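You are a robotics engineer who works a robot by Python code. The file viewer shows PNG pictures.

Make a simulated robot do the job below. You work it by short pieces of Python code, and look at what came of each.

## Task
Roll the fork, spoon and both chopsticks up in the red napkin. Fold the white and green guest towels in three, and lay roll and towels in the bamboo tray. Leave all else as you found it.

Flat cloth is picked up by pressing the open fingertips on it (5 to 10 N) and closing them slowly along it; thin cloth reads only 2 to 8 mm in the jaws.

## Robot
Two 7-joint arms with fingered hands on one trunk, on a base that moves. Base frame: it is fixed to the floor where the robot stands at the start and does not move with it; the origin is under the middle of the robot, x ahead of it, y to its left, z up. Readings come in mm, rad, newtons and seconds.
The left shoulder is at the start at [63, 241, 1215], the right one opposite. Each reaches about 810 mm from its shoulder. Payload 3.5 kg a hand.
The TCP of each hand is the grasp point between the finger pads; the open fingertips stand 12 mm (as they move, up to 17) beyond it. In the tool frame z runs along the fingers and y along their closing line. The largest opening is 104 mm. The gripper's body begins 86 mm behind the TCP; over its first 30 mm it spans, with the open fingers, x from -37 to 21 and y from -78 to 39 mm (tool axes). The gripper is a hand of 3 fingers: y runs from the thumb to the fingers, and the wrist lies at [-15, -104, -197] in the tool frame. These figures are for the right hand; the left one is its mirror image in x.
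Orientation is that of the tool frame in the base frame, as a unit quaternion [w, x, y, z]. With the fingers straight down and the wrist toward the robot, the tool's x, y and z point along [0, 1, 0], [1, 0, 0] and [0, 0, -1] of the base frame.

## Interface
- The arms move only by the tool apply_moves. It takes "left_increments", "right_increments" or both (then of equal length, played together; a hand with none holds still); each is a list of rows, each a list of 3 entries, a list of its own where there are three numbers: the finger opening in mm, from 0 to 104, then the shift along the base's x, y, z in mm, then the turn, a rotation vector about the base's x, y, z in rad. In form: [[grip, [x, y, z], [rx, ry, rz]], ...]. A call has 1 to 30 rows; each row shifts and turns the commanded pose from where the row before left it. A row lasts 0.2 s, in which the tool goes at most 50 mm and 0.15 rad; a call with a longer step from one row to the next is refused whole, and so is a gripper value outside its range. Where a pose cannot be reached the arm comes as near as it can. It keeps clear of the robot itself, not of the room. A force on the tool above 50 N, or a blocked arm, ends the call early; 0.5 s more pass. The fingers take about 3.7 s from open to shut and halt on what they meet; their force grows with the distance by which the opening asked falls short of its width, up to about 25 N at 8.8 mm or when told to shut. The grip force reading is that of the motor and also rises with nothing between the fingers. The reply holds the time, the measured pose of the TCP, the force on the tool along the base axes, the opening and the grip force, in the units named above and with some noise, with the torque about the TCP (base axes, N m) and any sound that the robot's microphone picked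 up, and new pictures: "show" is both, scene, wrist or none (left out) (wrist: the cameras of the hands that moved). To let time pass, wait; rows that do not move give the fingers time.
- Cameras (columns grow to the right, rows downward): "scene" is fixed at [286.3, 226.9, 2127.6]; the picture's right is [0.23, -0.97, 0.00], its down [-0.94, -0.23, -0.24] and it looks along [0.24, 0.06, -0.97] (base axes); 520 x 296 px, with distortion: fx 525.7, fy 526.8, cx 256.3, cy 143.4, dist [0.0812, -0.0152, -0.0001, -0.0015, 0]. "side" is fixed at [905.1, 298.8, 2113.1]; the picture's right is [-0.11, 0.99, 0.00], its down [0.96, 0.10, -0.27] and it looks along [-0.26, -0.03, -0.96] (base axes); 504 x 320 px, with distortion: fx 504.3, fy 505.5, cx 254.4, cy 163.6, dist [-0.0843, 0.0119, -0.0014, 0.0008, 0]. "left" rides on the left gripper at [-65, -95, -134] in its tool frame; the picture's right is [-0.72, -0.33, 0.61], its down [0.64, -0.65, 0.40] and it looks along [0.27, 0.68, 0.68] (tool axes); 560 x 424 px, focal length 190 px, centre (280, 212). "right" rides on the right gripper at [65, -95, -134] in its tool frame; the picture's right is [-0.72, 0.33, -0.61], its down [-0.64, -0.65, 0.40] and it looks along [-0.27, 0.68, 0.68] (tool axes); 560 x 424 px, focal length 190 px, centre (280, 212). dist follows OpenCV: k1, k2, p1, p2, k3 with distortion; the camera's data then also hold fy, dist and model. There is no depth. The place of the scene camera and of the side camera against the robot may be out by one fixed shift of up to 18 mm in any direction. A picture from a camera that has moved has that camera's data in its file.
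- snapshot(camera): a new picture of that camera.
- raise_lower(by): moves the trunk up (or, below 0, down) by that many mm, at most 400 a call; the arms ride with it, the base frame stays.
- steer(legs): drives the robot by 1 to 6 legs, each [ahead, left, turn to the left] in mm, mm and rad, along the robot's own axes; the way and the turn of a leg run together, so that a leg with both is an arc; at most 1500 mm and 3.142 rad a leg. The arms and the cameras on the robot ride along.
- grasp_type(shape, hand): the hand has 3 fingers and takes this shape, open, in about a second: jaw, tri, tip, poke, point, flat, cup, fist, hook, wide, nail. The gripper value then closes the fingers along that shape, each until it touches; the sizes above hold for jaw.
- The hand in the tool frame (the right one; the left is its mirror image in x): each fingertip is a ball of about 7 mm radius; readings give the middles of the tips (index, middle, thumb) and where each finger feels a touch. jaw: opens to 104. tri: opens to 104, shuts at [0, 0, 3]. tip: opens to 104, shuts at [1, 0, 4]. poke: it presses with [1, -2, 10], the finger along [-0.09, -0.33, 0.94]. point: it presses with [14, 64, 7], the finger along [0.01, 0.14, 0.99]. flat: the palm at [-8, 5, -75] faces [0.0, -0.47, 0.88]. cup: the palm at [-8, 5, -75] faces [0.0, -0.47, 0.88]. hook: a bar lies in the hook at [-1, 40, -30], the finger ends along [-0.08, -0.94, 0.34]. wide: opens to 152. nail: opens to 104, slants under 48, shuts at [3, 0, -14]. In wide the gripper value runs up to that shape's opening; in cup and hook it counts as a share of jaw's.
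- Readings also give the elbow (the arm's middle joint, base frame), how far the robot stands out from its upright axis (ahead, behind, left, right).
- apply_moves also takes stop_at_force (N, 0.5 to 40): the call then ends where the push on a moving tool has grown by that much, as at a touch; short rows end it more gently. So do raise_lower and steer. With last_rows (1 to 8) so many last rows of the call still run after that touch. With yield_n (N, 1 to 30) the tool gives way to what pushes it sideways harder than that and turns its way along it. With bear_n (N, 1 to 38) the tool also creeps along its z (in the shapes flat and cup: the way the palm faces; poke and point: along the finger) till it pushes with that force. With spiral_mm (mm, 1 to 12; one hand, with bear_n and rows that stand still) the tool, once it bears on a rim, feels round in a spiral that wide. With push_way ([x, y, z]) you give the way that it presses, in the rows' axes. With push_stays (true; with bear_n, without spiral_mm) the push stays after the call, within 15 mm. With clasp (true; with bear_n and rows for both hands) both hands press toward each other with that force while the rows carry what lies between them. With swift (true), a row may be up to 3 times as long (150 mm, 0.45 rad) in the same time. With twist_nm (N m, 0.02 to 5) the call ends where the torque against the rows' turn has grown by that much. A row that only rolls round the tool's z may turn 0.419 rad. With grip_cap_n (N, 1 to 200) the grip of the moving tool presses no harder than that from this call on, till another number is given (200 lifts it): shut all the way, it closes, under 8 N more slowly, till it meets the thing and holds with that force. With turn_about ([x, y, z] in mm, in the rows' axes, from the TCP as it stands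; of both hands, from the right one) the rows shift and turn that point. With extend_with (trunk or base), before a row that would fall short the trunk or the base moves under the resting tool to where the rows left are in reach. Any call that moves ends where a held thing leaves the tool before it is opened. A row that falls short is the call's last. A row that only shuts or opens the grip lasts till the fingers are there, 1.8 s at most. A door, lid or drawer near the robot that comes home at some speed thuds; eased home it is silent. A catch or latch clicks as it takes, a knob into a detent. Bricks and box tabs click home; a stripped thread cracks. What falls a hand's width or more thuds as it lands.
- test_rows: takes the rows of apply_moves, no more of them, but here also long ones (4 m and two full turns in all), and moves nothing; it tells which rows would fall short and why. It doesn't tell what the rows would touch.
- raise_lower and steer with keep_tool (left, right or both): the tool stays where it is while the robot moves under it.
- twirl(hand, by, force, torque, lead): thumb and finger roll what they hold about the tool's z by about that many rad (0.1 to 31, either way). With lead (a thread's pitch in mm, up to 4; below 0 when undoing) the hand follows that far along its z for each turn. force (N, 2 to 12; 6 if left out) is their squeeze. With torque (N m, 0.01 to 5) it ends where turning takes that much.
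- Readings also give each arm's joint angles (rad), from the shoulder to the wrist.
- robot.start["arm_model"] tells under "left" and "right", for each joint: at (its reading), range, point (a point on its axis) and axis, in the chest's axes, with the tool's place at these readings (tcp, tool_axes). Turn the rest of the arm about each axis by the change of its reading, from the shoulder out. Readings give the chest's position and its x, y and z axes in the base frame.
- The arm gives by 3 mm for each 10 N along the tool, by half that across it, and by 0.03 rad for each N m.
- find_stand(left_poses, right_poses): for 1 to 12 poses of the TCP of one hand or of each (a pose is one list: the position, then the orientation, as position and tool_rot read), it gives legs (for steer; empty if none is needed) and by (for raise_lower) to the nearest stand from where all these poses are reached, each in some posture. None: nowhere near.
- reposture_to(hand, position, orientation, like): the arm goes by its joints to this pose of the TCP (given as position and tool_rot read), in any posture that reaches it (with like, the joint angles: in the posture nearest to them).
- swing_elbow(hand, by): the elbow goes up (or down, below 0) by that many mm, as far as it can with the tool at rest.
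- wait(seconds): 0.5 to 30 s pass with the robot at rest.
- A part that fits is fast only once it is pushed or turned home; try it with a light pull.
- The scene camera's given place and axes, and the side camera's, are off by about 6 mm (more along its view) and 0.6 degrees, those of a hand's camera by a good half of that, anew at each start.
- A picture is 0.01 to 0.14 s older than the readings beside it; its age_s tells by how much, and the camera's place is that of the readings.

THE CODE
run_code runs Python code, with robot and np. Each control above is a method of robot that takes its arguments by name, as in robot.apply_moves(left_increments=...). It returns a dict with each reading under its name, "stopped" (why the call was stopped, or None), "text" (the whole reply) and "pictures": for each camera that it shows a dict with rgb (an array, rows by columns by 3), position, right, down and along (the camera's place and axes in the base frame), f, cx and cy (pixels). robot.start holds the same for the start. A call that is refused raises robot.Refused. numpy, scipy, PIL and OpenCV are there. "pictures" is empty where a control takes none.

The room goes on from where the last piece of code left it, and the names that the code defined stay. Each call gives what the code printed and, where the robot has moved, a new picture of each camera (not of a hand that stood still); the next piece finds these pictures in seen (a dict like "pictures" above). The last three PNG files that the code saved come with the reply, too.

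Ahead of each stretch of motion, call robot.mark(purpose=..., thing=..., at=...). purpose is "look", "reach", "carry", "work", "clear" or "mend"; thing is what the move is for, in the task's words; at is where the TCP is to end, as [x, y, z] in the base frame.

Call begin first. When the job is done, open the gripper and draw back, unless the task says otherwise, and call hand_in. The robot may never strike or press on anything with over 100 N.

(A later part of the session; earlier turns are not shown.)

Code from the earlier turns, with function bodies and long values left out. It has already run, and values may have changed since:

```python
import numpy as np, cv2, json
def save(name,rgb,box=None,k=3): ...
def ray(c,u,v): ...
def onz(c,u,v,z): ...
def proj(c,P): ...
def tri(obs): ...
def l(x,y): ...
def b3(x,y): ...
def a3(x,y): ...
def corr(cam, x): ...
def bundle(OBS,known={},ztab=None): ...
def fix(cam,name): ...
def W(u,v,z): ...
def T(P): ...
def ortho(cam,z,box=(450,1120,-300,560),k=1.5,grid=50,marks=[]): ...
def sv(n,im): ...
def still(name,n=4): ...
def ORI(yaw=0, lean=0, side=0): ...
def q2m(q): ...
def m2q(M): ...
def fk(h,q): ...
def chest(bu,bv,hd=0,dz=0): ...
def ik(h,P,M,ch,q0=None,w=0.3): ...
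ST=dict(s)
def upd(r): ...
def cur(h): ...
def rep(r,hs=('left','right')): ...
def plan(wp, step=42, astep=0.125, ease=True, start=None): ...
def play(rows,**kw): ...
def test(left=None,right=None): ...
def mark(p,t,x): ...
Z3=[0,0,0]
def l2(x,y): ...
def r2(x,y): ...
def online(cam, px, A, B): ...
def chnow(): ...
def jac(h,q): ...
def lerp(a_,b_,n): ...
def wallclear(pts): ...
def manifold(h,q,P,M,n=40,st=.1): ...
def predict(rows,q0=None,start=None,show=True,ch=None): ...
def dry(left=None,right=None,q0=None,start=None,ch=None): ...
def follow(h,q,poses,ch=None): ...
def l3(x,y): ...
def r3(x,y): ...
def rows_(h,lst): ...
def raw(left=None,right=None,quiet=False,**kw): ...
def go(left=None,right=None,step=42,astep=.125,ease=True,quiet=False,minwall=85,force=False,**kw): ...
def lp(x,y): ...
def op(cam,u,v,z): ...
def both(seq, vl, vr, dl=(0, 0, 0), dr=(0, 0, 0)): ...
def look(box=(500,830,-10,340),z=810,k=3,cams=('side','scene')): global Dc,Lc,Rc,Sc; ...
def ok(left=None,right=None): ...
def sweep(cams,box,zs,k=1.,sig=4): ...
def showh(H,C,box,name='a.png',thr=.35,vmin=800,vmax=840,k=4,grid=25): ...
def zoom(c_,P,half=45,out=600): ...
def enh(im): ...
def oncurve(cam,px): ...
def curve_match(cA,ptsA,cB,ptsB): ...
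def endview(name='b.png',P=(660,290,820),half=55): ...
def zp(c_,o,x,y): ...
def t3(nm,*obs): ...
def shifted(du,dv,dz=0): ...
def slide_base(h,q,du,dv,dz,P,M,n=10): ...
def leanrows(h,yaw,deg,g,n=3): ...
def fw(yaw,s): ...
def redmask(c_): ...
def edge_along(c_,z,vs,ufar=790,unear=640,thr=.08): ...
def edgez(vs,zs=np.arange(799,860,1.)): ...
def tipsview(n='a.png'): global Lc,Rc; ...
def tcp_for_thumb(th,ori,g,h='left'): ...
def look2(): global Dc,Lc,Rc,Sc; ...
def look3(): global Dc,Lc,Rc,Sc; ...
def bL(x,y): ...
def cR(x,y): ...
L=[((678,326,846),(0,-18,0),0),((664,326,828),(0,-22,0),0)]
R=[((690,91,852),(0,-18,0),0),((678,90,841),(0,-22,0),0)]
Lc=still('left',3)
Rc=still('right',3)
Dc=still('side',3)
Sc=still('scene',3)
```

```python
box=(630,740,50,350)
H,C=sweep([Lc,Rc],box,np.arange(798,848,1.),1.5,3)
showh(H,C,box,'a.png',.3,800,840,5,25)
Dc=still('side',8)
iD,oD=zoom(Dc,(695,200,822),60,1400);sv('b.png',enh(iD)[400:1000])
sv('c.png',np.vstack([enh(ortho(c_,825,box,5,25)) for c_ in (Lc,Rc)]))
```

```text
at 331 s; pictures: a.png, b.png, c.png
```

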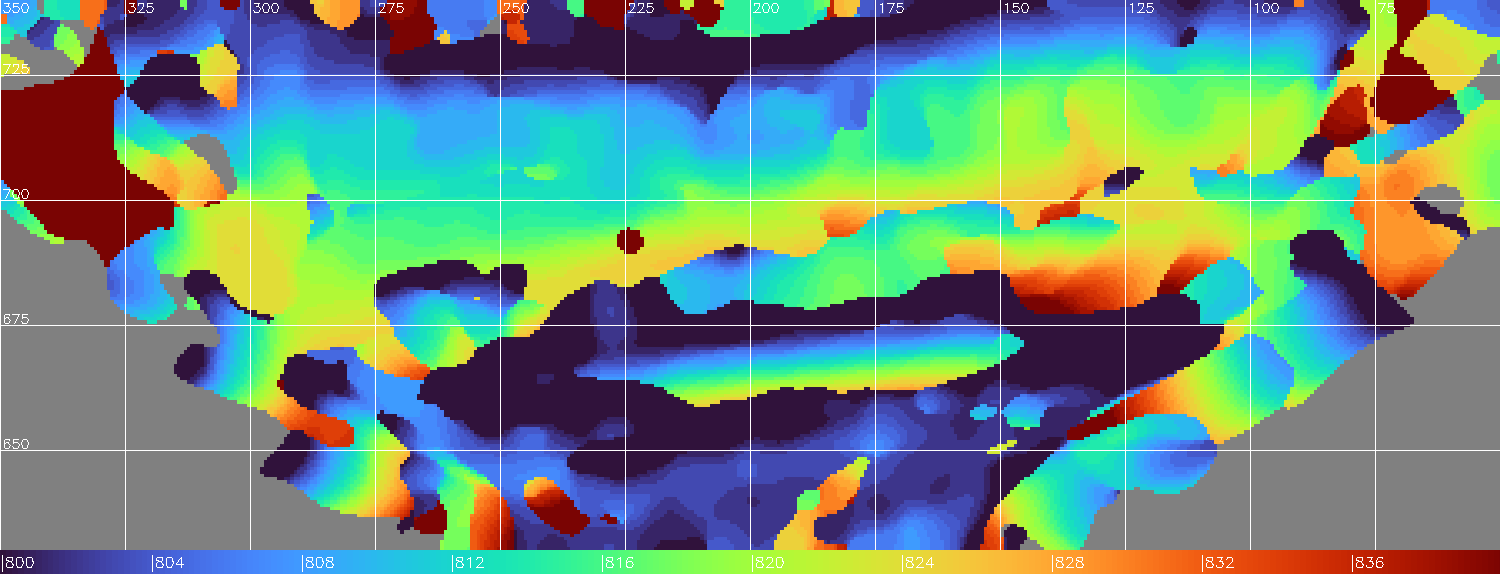

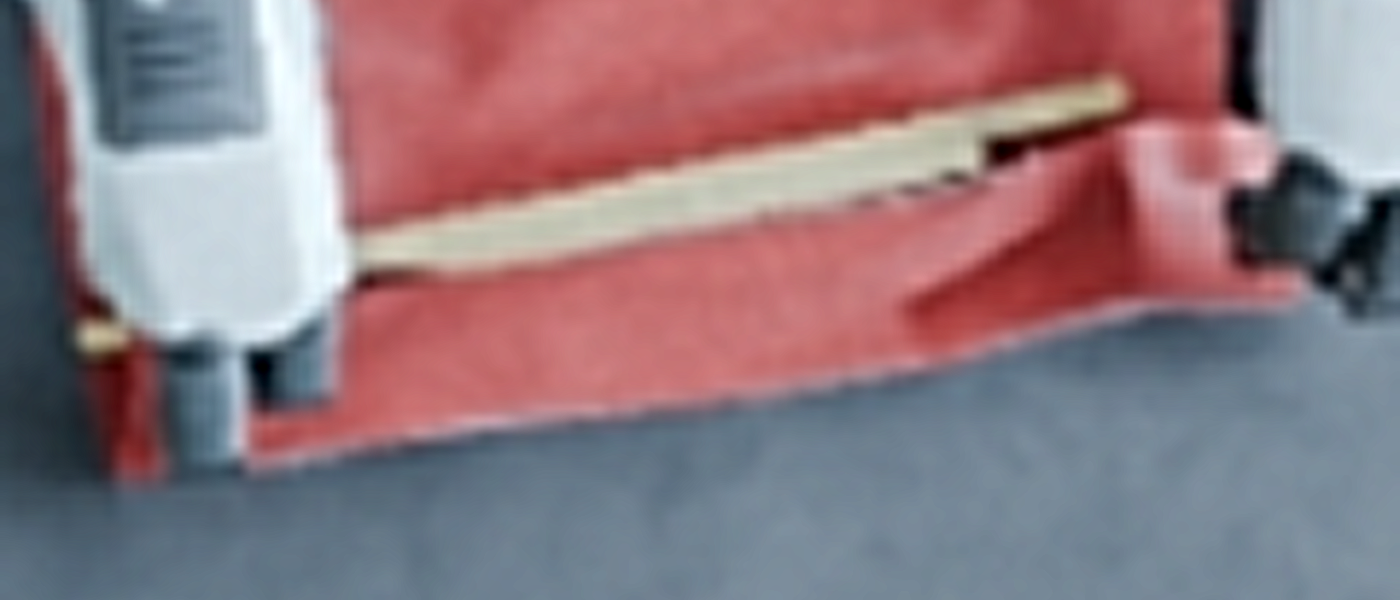

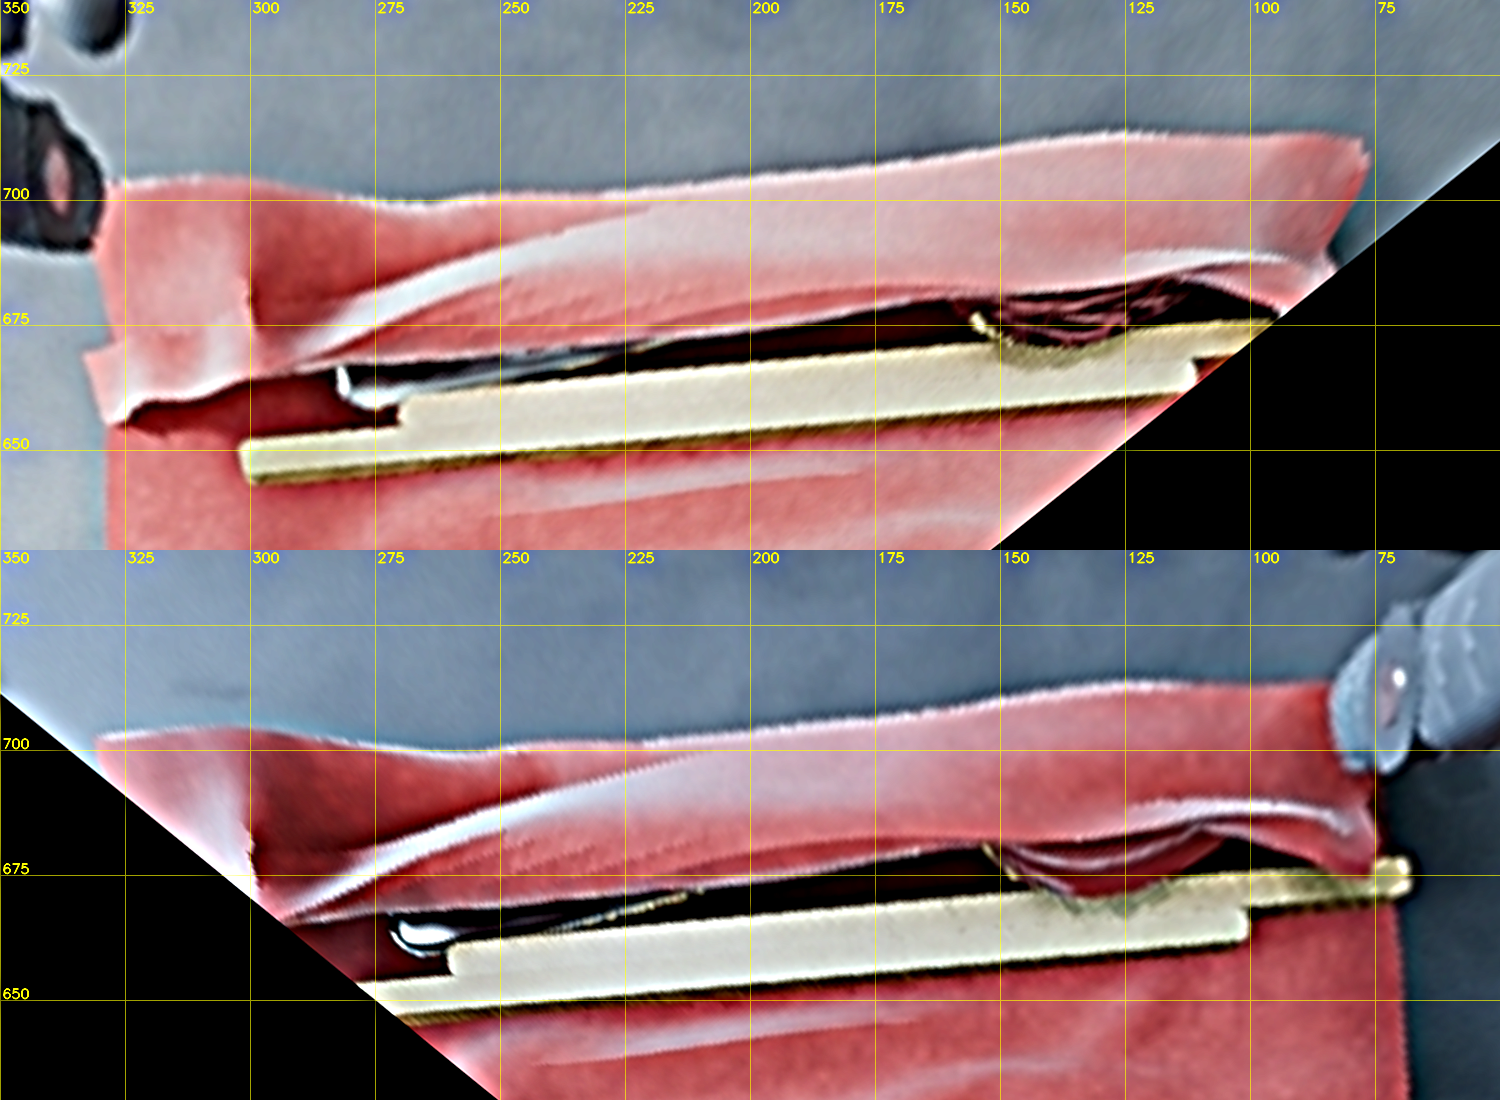

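```python
oR_=(4,0,-2)
p1=tcp_for_thumb((684.8,48,813),oR_,40);p2=tcp_for_thumb((683,73,813),oR_,40);print(p1,p2)
mark('mend','chopstick',p2)
r=go(right=[((705,58,860),(2,-2,-2),30),(p1+np.array([0,-1,16]),oR_,40),(p1,oR_,40)],step=18)
Rc=still('right',2);sv('a.png',enh(zoom(Rc,(684,70,812),60,900)[0]))
```

```text
[712.72  50.06 816.  ] [710.92  75.06 816.  ]
  pred right wall 107 err 0.3 minelbz 1029 minwrz 1014 lim j3 0.54 elb [ 410. -161. 1037.] q [ 0.37  0.48 -0.86  1.74  0.05 -1.14  0.86]
t 332.8 stopped None
  right [712.5  49.9 816. ] ypr [ 3.9 -0.1 -1.8] F [-0.8 -0.1  0.9] gap 38.8 gf 0.1 elb [ 410. -161. 1039.] tips [[6.1, 27.4, 3.8], [-10.5, 27.9, 3.9], [-0.3, -27.8, 2.5]]
  | right joints allow a turn about the tool's z of: [2.443, -2.618]
  | stops so far: 1
at 333 s; pictures: scene, right, side, a.png
```

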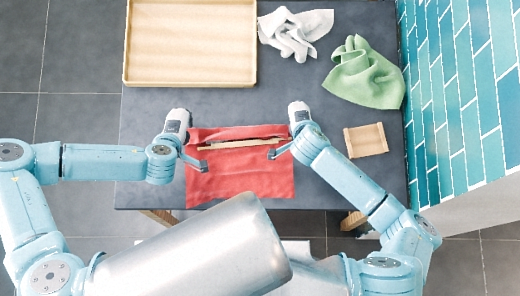

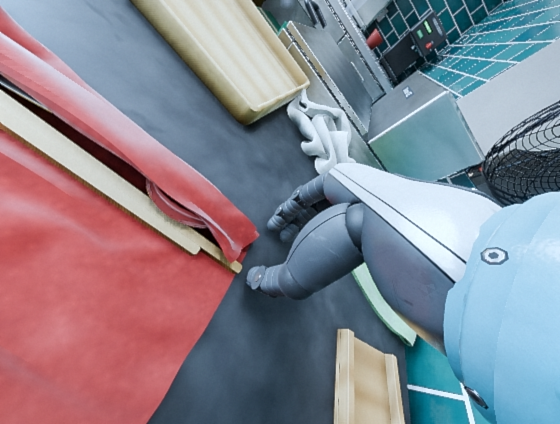

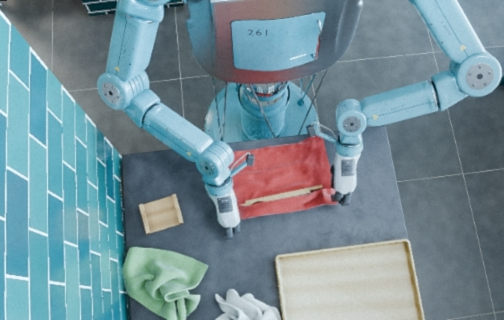

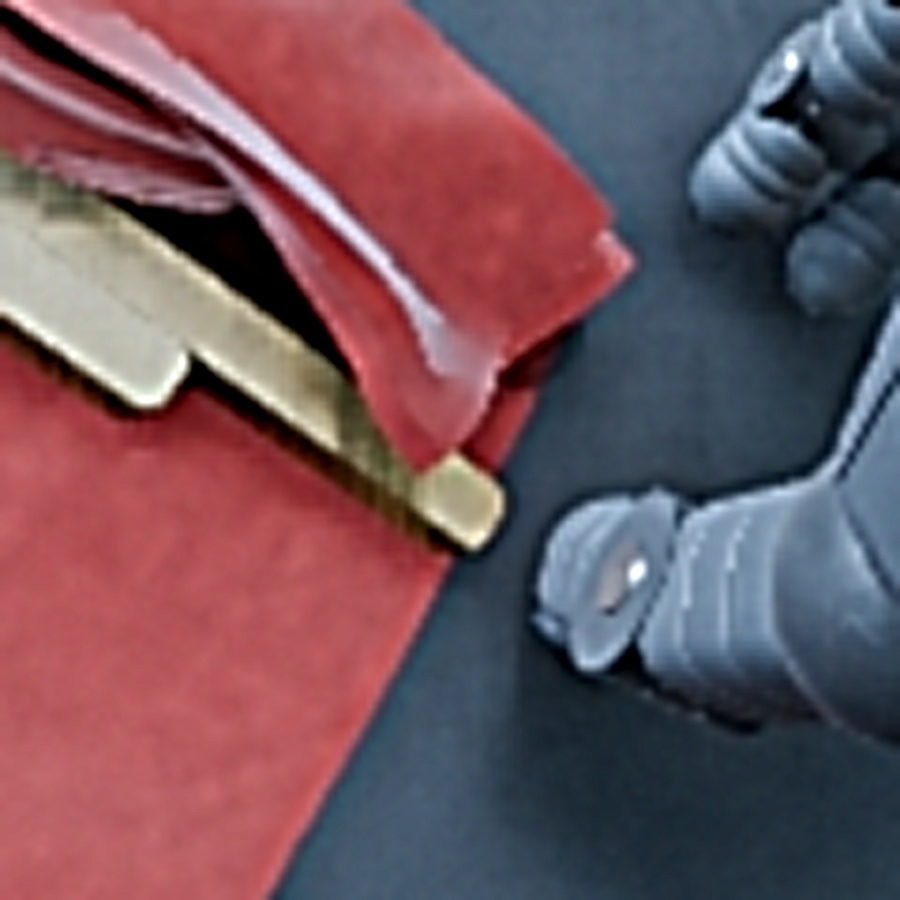

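```python
r=go(right=[(p2+np.array([-1.5,2,0.3]),oR_,40)],stop_at_force=5,ease=False)
Rc=still('right',2);Lc=still('left',2);sv('a.png',np.hstack([enh(zoom(Rc,(684,85,812),60,900)[0]),enh(zoom(Lc,(680,260,812),90,900)[0])]))
```

```text
pred right wall 123 err 0.0 minelbz 1032 minwrz 1014 lim j3 0.80 elb [ 414. -142. 1032.] q [ 0.38  0.42 -0.89  1.72  0.   -1.18  0.88]
t 334.2 stopped None
  right [709.5  77.4 816.6] ypr [ 3.9 -0.1 -1.8] F [-0.1 -0.4  0.5] gap 39.0 gf 0.1 elb [ 413. -141. 1031.] tips [[6.1, 27.4, 3.8], [-10.5, 27.9, 3.9], [-0.3, -27.8, 2.5]]
  | right joints allow a turn about the tool's z of: [1.396, -2.618]
  | stops so far: 1
at 334 s; pictures: scene, right, side, a.png
```

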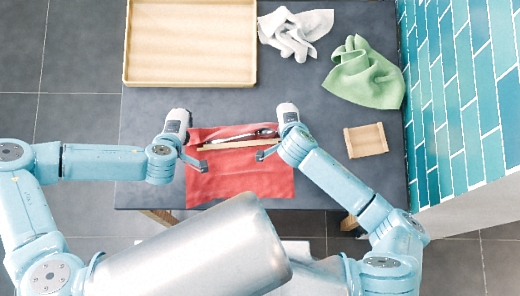

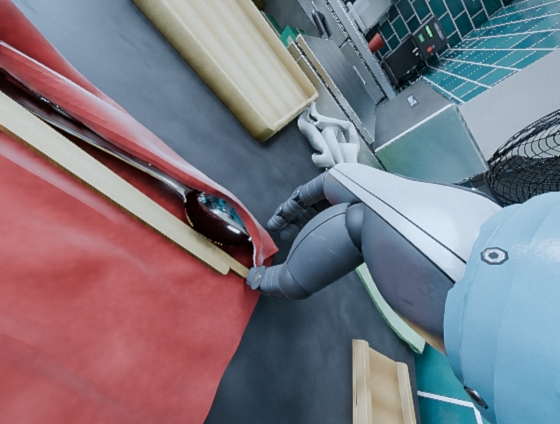

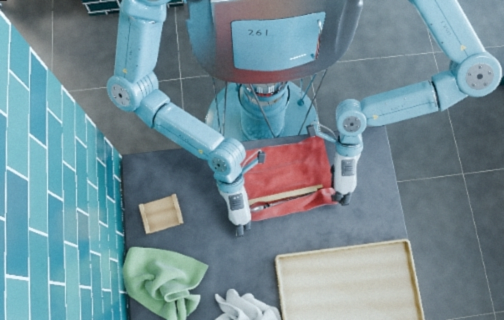

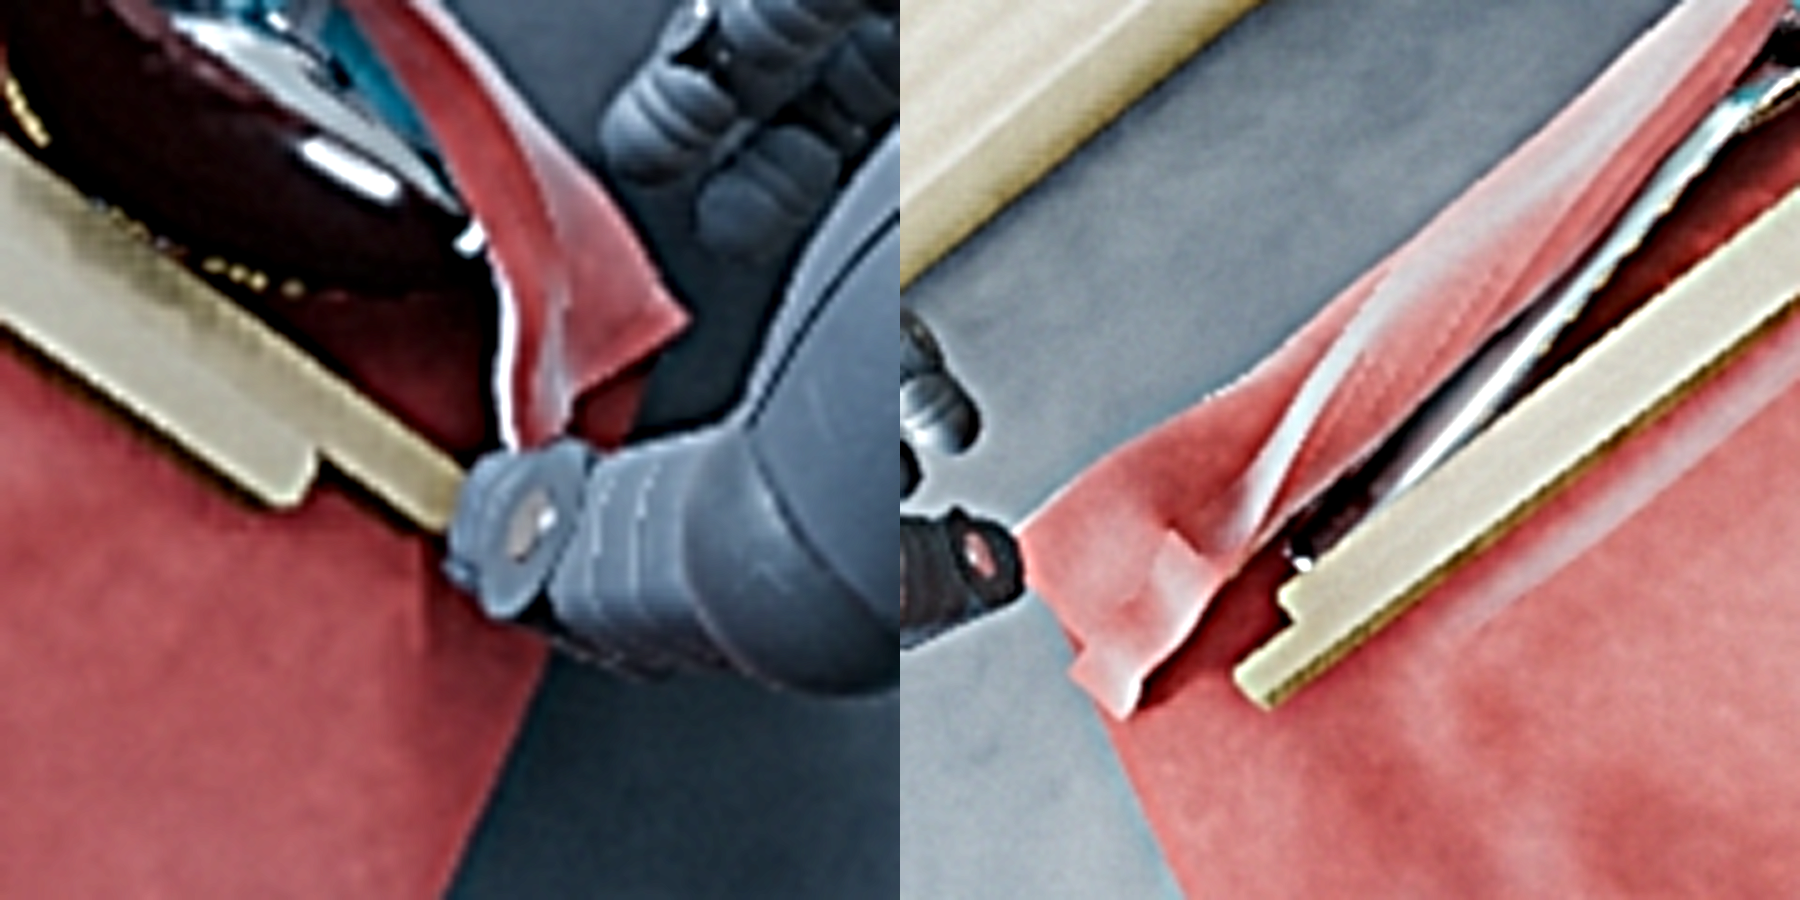

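```python
c=T(ST['right_position'])
mark('work','red napkin',(708,168,868))
r=go(right=[(c+np.array([0,-12,2]),oR_,40),(c+np.array([-2,-16,22]),(4,4,-2),42),((700,90,868),(4,12,-2),45),((706,150,872),(4,18,0),45)],left=[((685,323,872),(0,-6,-4),14),((680,328,874),(0,-4,-6),14),((665,335,878),(0,-2,-8),18),((650,340,880),(0,0,-8),20)],step=18)
Lc=still('left',3);Rc=still('right',3);Dc=still('side',4);Sc=still('scene',3)
box=(630,740,50,350)
sv('a.png',np.vstack([enh(ortho(c_,822,box,4.5,25)) for c_ in (Lc,Rc,Dc)]))
H,C=sweep([Lc,Rc],box,np.arange(798,850,1.),1.5,3)
showh(H,C,box,'b.png',.3,800,845,5,25)
```

```text
pred left wall 590 err 0.3 minelbz 1162 minwrz 1056 lim j3 0.38 elb [ 504.  639. 1177.] q [ 1.12  0.8  -1.85  2.13  0.19 -1.17  1.8 ]
  pred right wall 106 err 0.2 minelbz 1034 minwrz 1016 lim j5 0.43 elb [ 482.  -72. 1051.] q [ 0.62  0.18 -0.87  1.58  0.3  -1.57  0.78]
t 336.5 stopped None
  left [649.8 340.  880. ] ypr [ 0.2 -0.3 -8.1] F [0.2 1.3 0.8] gap 19.0 gf 0.0 elb [ 502.  640. 1174.] tips [[-6.0, 16.9, 4.2], [10.9, 16.9, 3.7], [1.9, -18.0, 3.1]]
  right [705.6 149.9 871.5] ypr [ 4.  18.  -0.2] F [-0.6  0.   1.1] gap 44.3 gf 0.0 elb [ 481.  -72. 1051.] tips [[5.7, 29.6, 3.4], [-11.1, 29.6, 3.9], [-0.7, -29.8, 3.1]]
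  | left joints allow a turn about the tool's z of: [6.109, -1.745]
  | right joints allow a turn about the tool's z of: [1.047, -1.92]
  | stops so far: 1
at 337 s; pictures: scene, right, left, side, a.png, b.png
```

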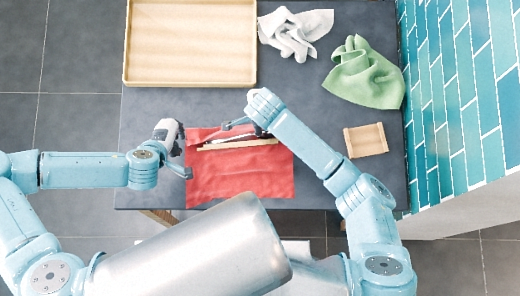

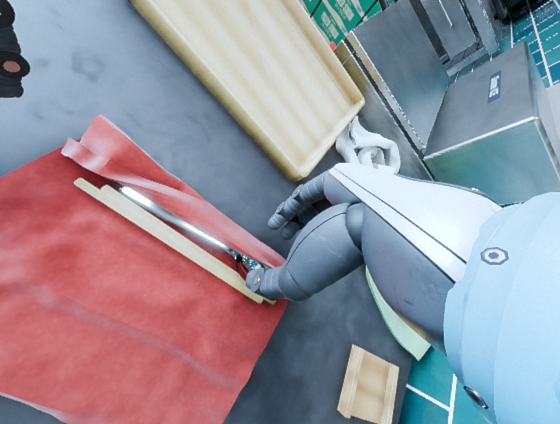

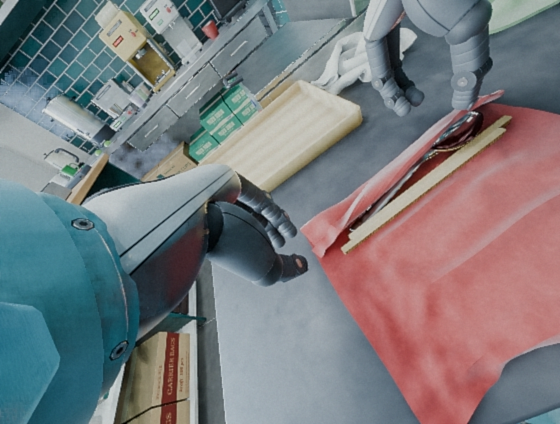

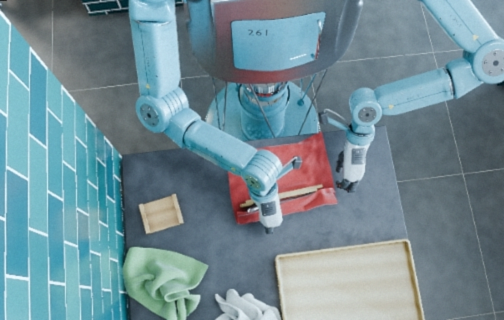

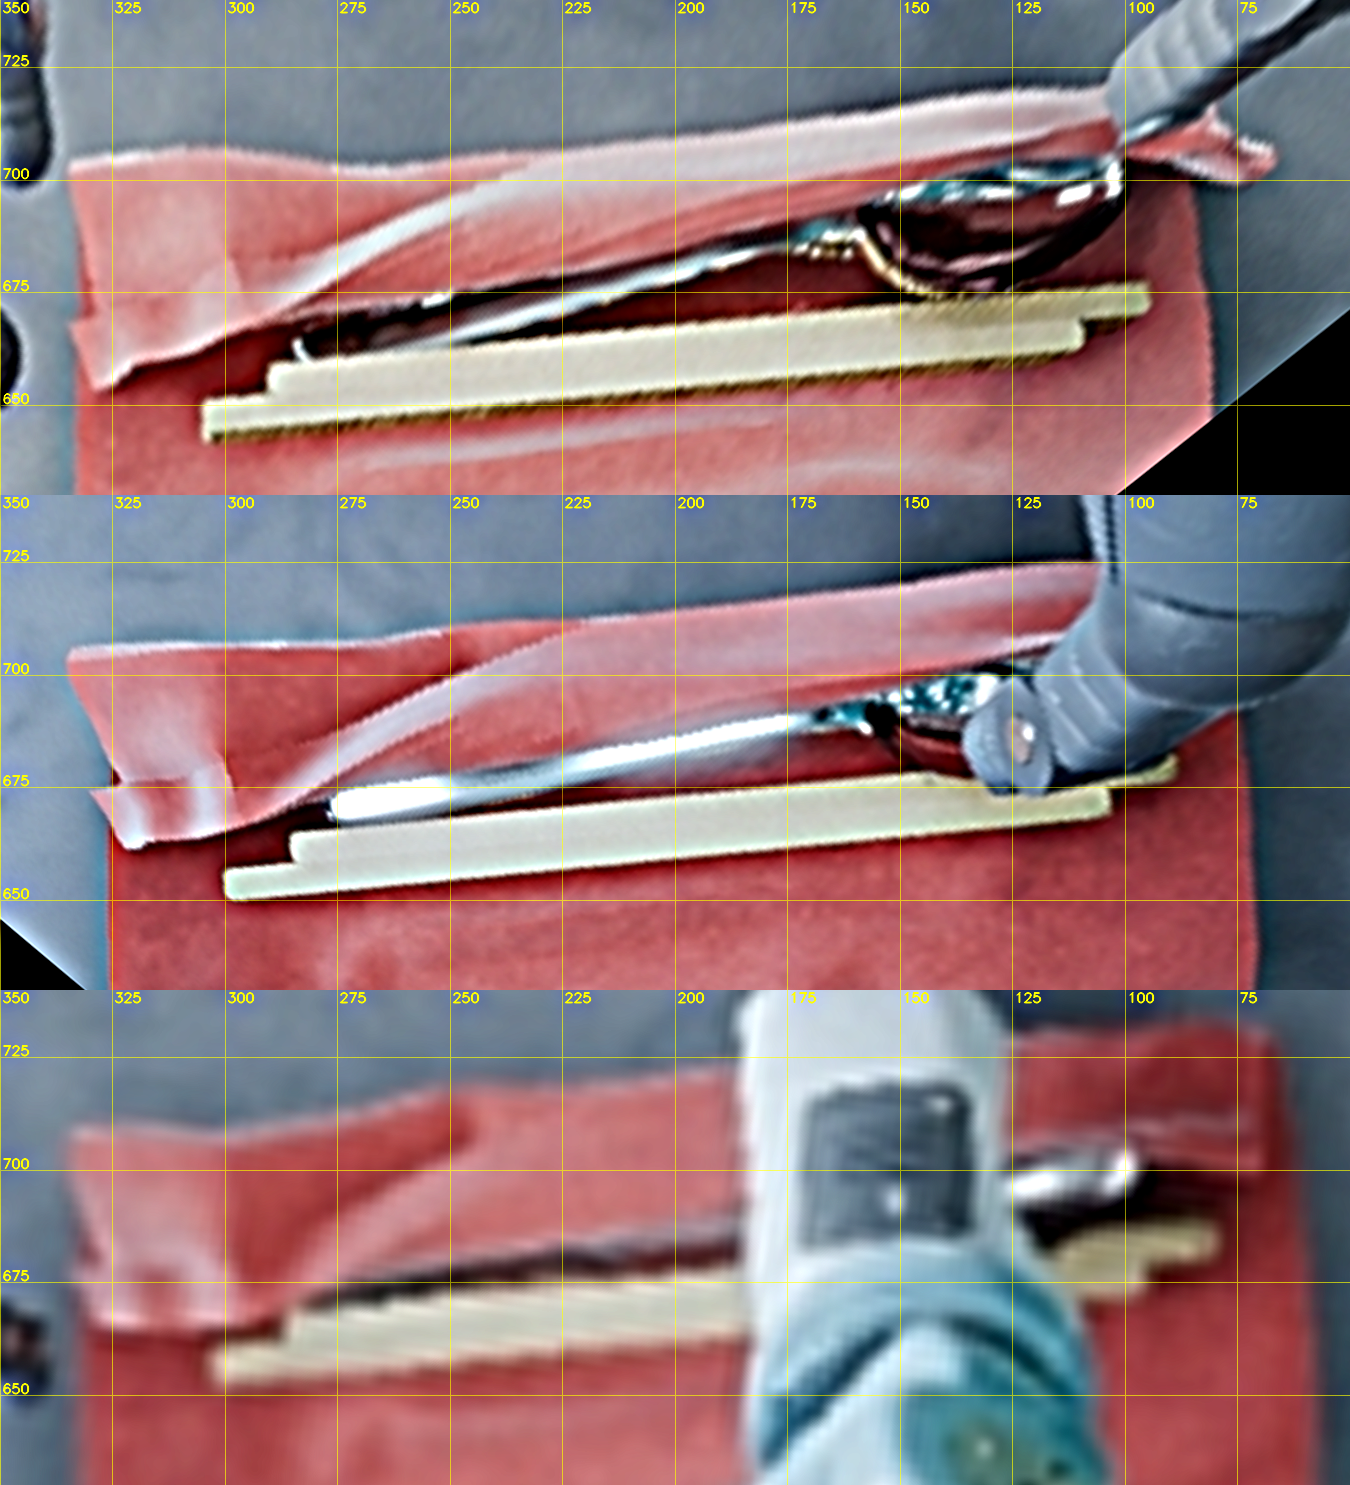

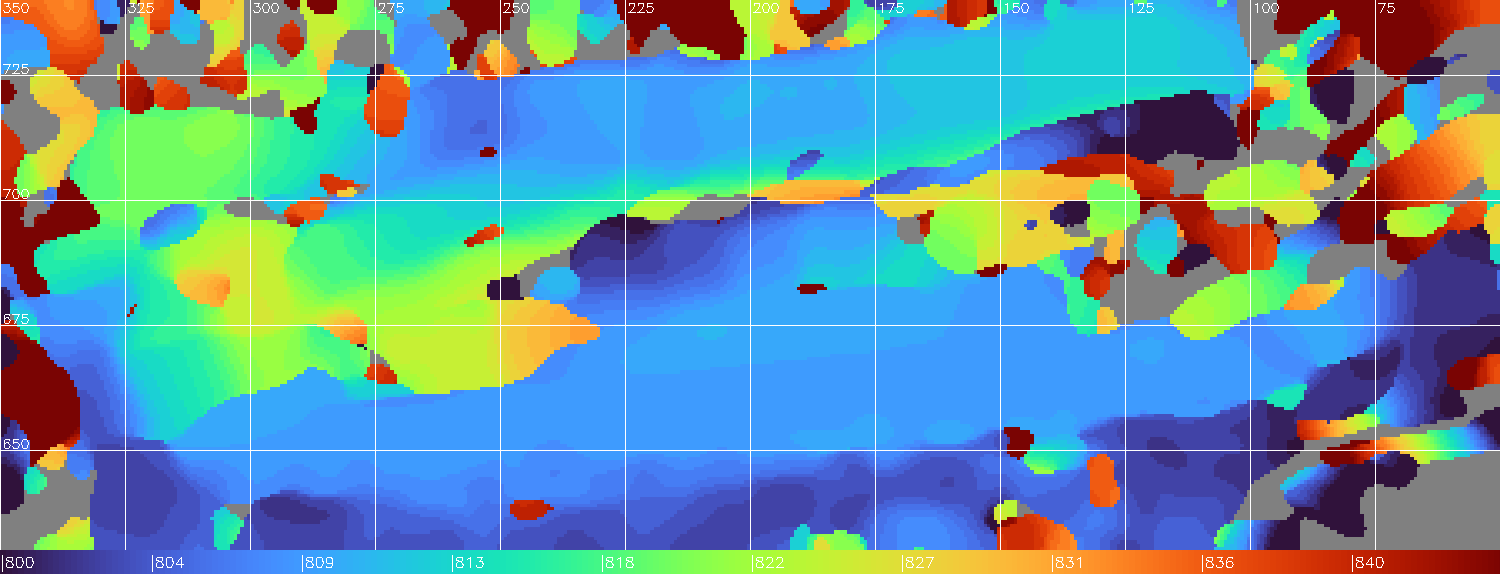

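```python
def tcp_for_fing(F,ori,g,h='right'):
    return T(W(*F)-ORI(*ori)@np.array([-2.5 if h=='right' else 2.5,g/2+7.2,3.8]))
oR_=(5,26,0)
path=[(744,148,826),(742,148,810)]
mark('work','red napkin',tcp_for_fing((716,146,834),oR_,45))
r=go(right=[(tcp_for_fing(F,oR_,45),oR_,45) for F in path[:1]],step=16,ease=False,quiet=True)
r=go(right=[(tcp_for_fing(F,oR_,45),oR_,45) for F in [(741,148,809.6),(721,146.5,809.6)]],step=5,stop_at_force=4)
Lc=still('left',2);Rc=still('right',2)
sv('a.png',np.hstack([enh(zoom(Lc,(715,150,815),45,900)[0]),enh(zoom(Rc,(715,150,815),60,900)[0])]))
```

```text
pred right wall 180 err 0.1 minelbz 1051 minwrz 1049 lim j5 0.50 elb [ 484.  -58. 1051.] q [ 0.62  0.13 -0.86  1.37  0.37 -1.51  0.7 ]
t 339.8 stopped None
  right [695.8 146.3 825.5] ypr [ 5.3 26.2 -0. ] F [-1.   0.2  1. ] gap 44.3 gf 0.1 elb [ 484.  -58. 1051.] tips [[5.7, 29.6, 3.4], [-11.1, 29.6, 3.9], [-0.7, -29.8, 3.1]]
  | right joints allow a turn about the tool's z of: [1.222, -1.396]
  | stops so far: 1
at 340 s; pictures: scene, right, side, a.png
```

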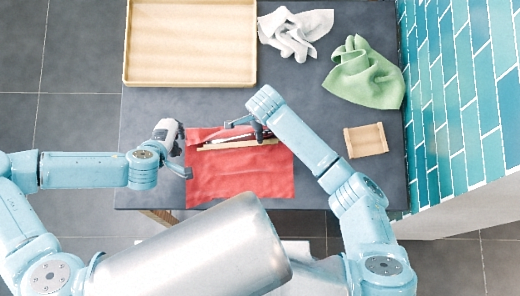

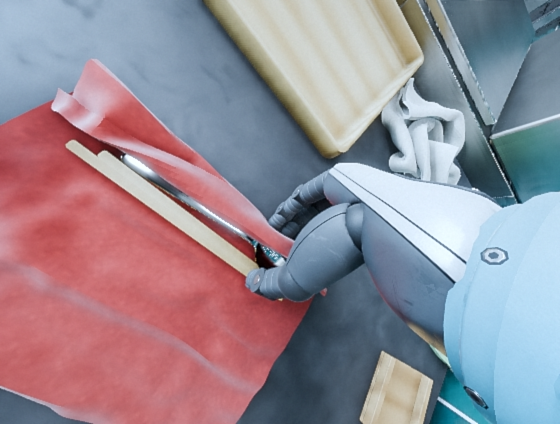

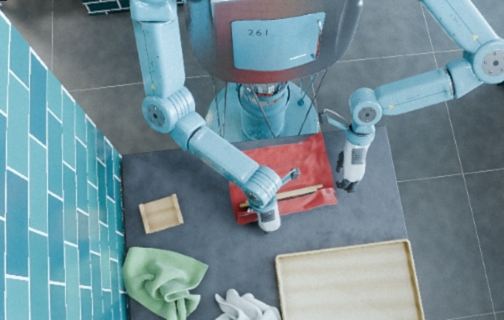

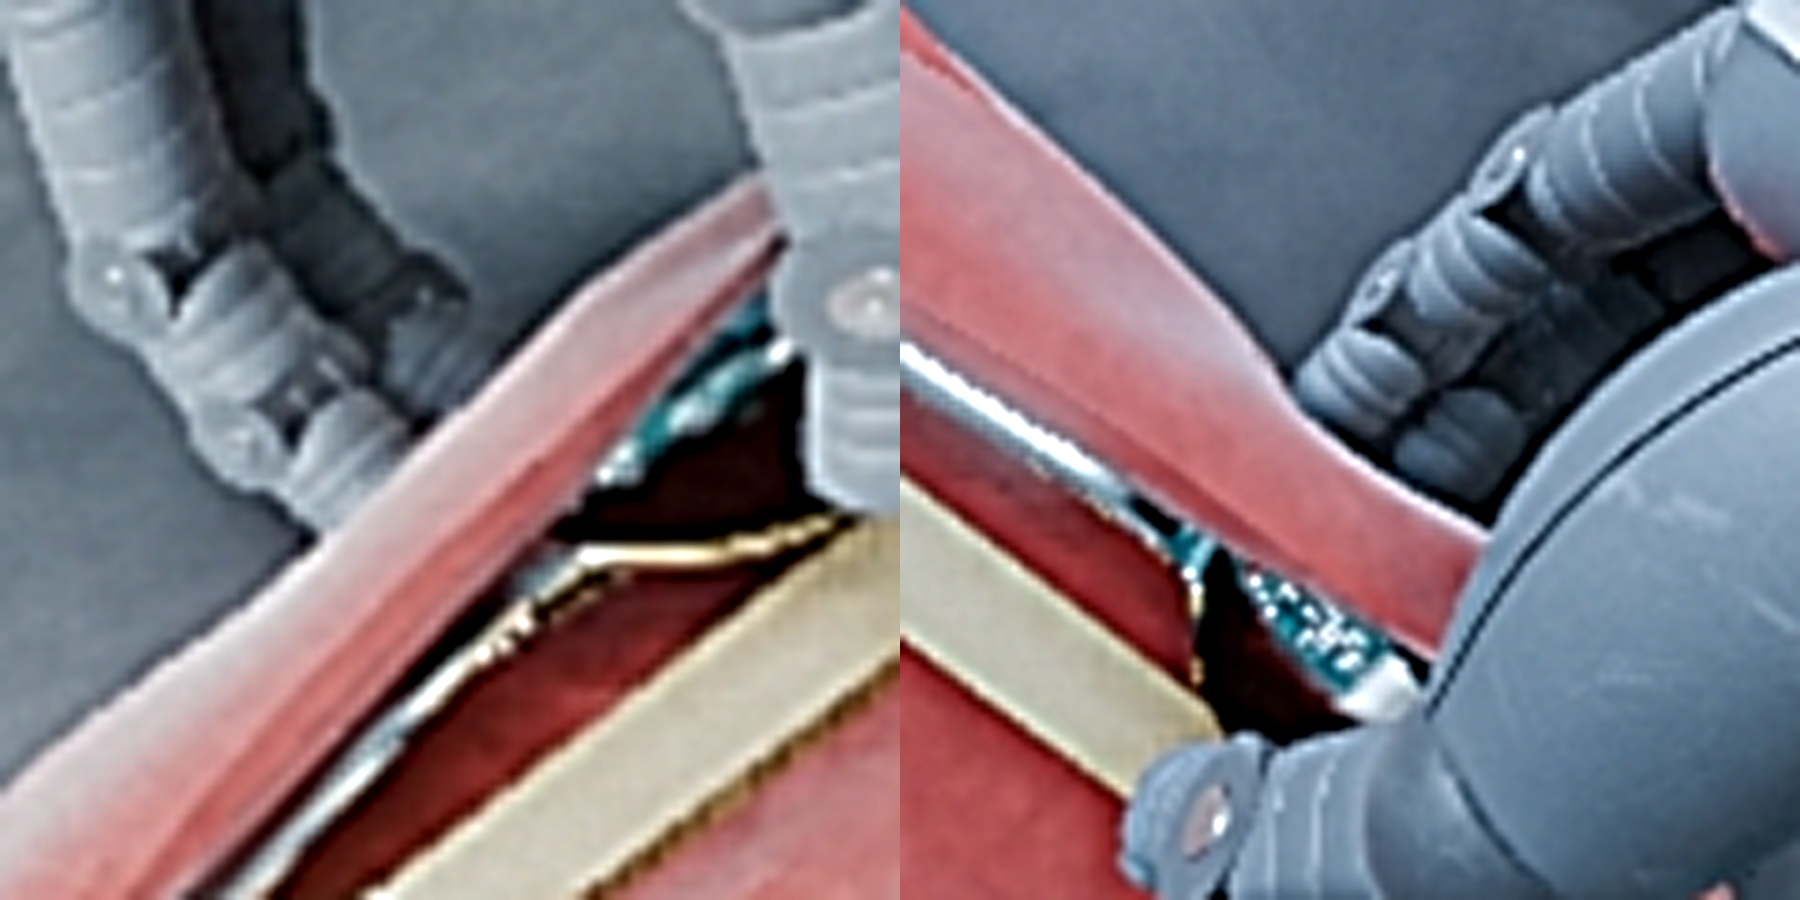

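```python
r=go(right=[(tcp_for_fing(F,oR_,45),oR_,45) for F in [(718,146.3,811),(716.5,146.2,820),(716,146,830)]],step=4)
Lc=still('left',2);Rc=still('right',2)
sv('a.png',np.hstack([enh(zoom(Lc,(710,160,825),55,900)[0]),enh(zoom(Rc,(710,165,825),80,900)[0])]))
```

```text
pred right wall 175 err 0.0 minelbz 1049 minwrz 1050 lim j5 0.42 elb [ 484.  -63. 1051.] q [ 0.62  0.15 -0.85  1.45  0.38 -1.58  0.72]
t 341.5 stopped None
  right [691.7 146.4 846.4] ypr [ 4.7 25.7 -0.1] F [-1.4 -0.3  0.3] gap 44.3 gf 0.0 elb [ 483.  -63. 1051.] tips [[5.7, 29.6, 3.4], [-11.1, 29.6, 3.9], [-0.7, -29.8, 3.1]]
  | right joints allow a turn about the tool's z of: [1.396, -1.571]
  | stops so far: 1
at 342 s; pictures: scene, right, side, a.png
```

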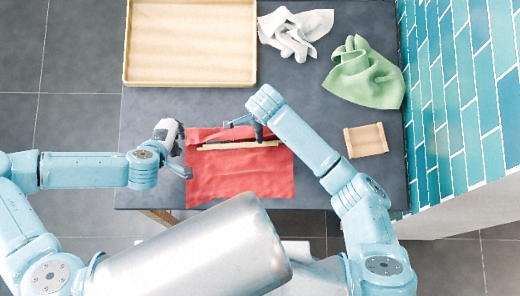

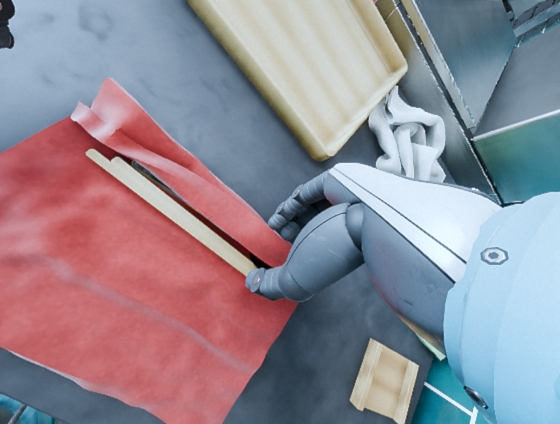

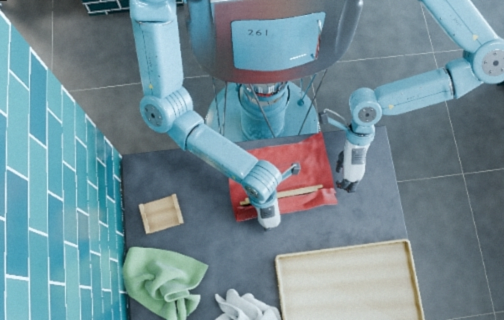

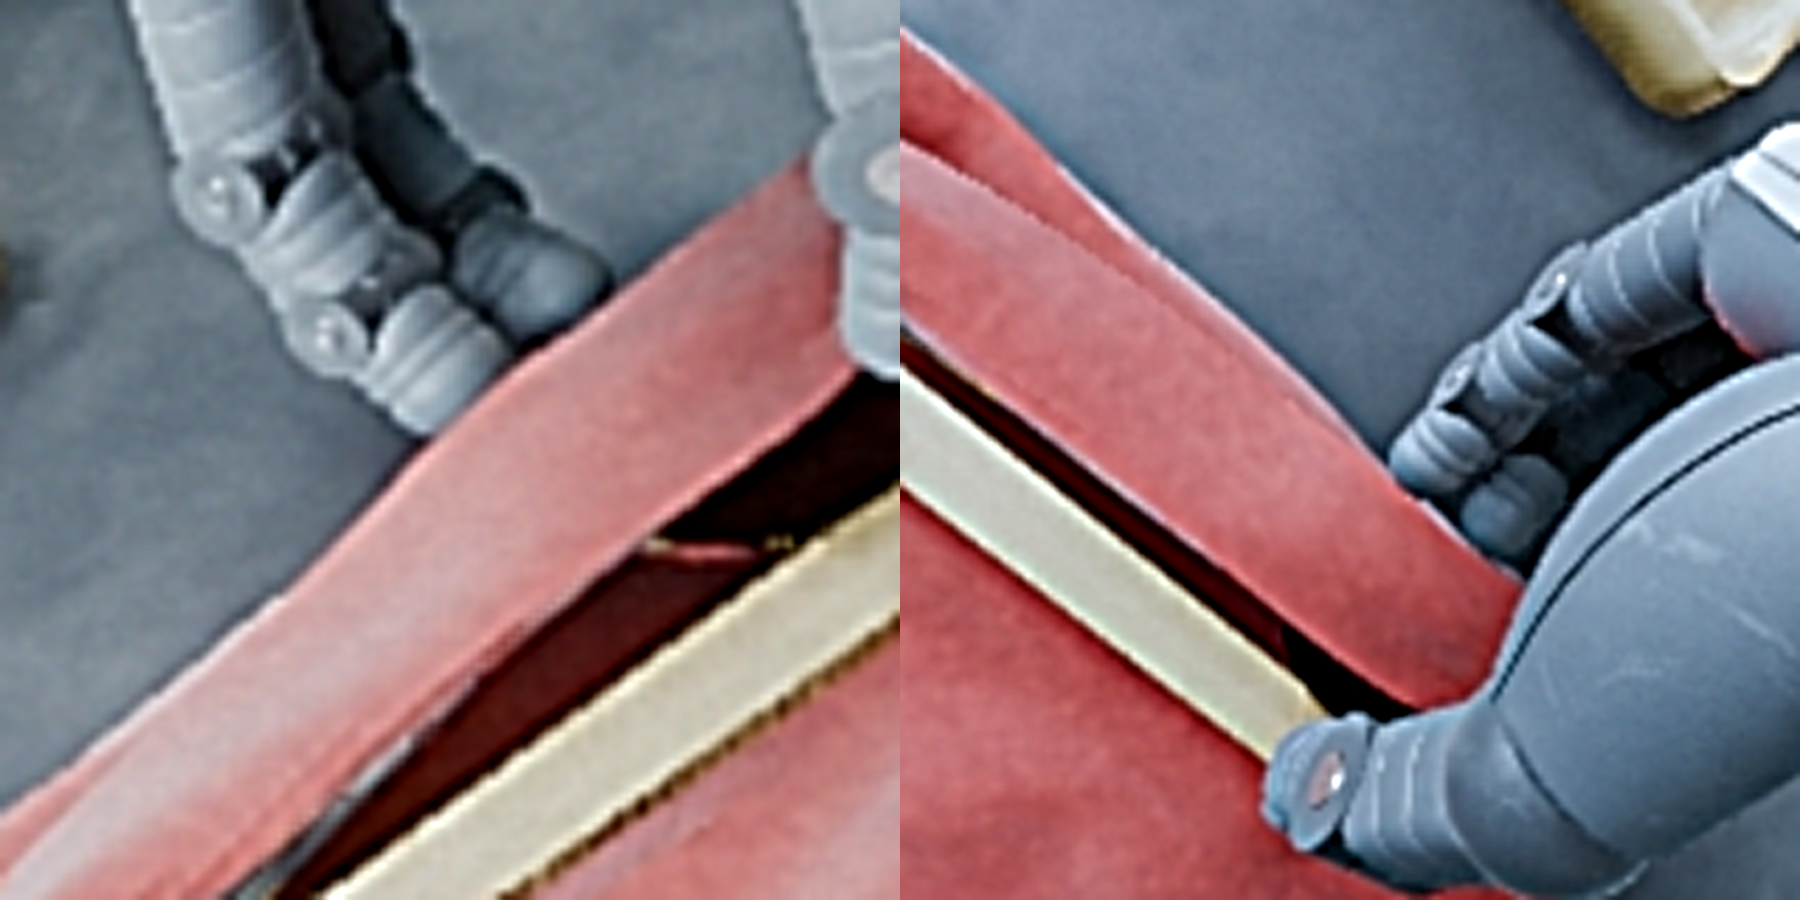

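```python
r=go(right=[(tcp_for_fing(F,oR_,45),oR_,45) for F in [(712,146,837),(705,145.5,842),(697,145,844)]],step=4)
Lc=still('left',2);Rc=still('right',2)
sv('a.png',np.hstack([enh(zoom(Lc,(695,160,830),60,900)[0]),enh(zoom(Rc,(695,165,830),80,900)[0])]))
```

```text
pred right wall 167 err 0.0 minelbz 1046 minwrz 1071 lim j5 0.35 elb [ 475.  -71. 1046.] q [ 0.59  0.18 -0.85  1.58  0.38 -1.66  0.75]
t 346.5 stopped None
  right [671.4 146.  860.4] ypr [ 4.8 26.2  0. ] F [-0.3  0.1  0.8] gap 44.3 gf 0.1 elb [ 475.  -70. 1046.] tips [[5.7, 29.6, 3.4], [-11.1, 29.6, 3.9], [-0.7, -29.8, 3.1]]
  | right joints allow a turn about the tool's z of: [1.571, -1.745]
  | stops so far: 1
at 346 s; pictures: scene, right, side, a.png
```

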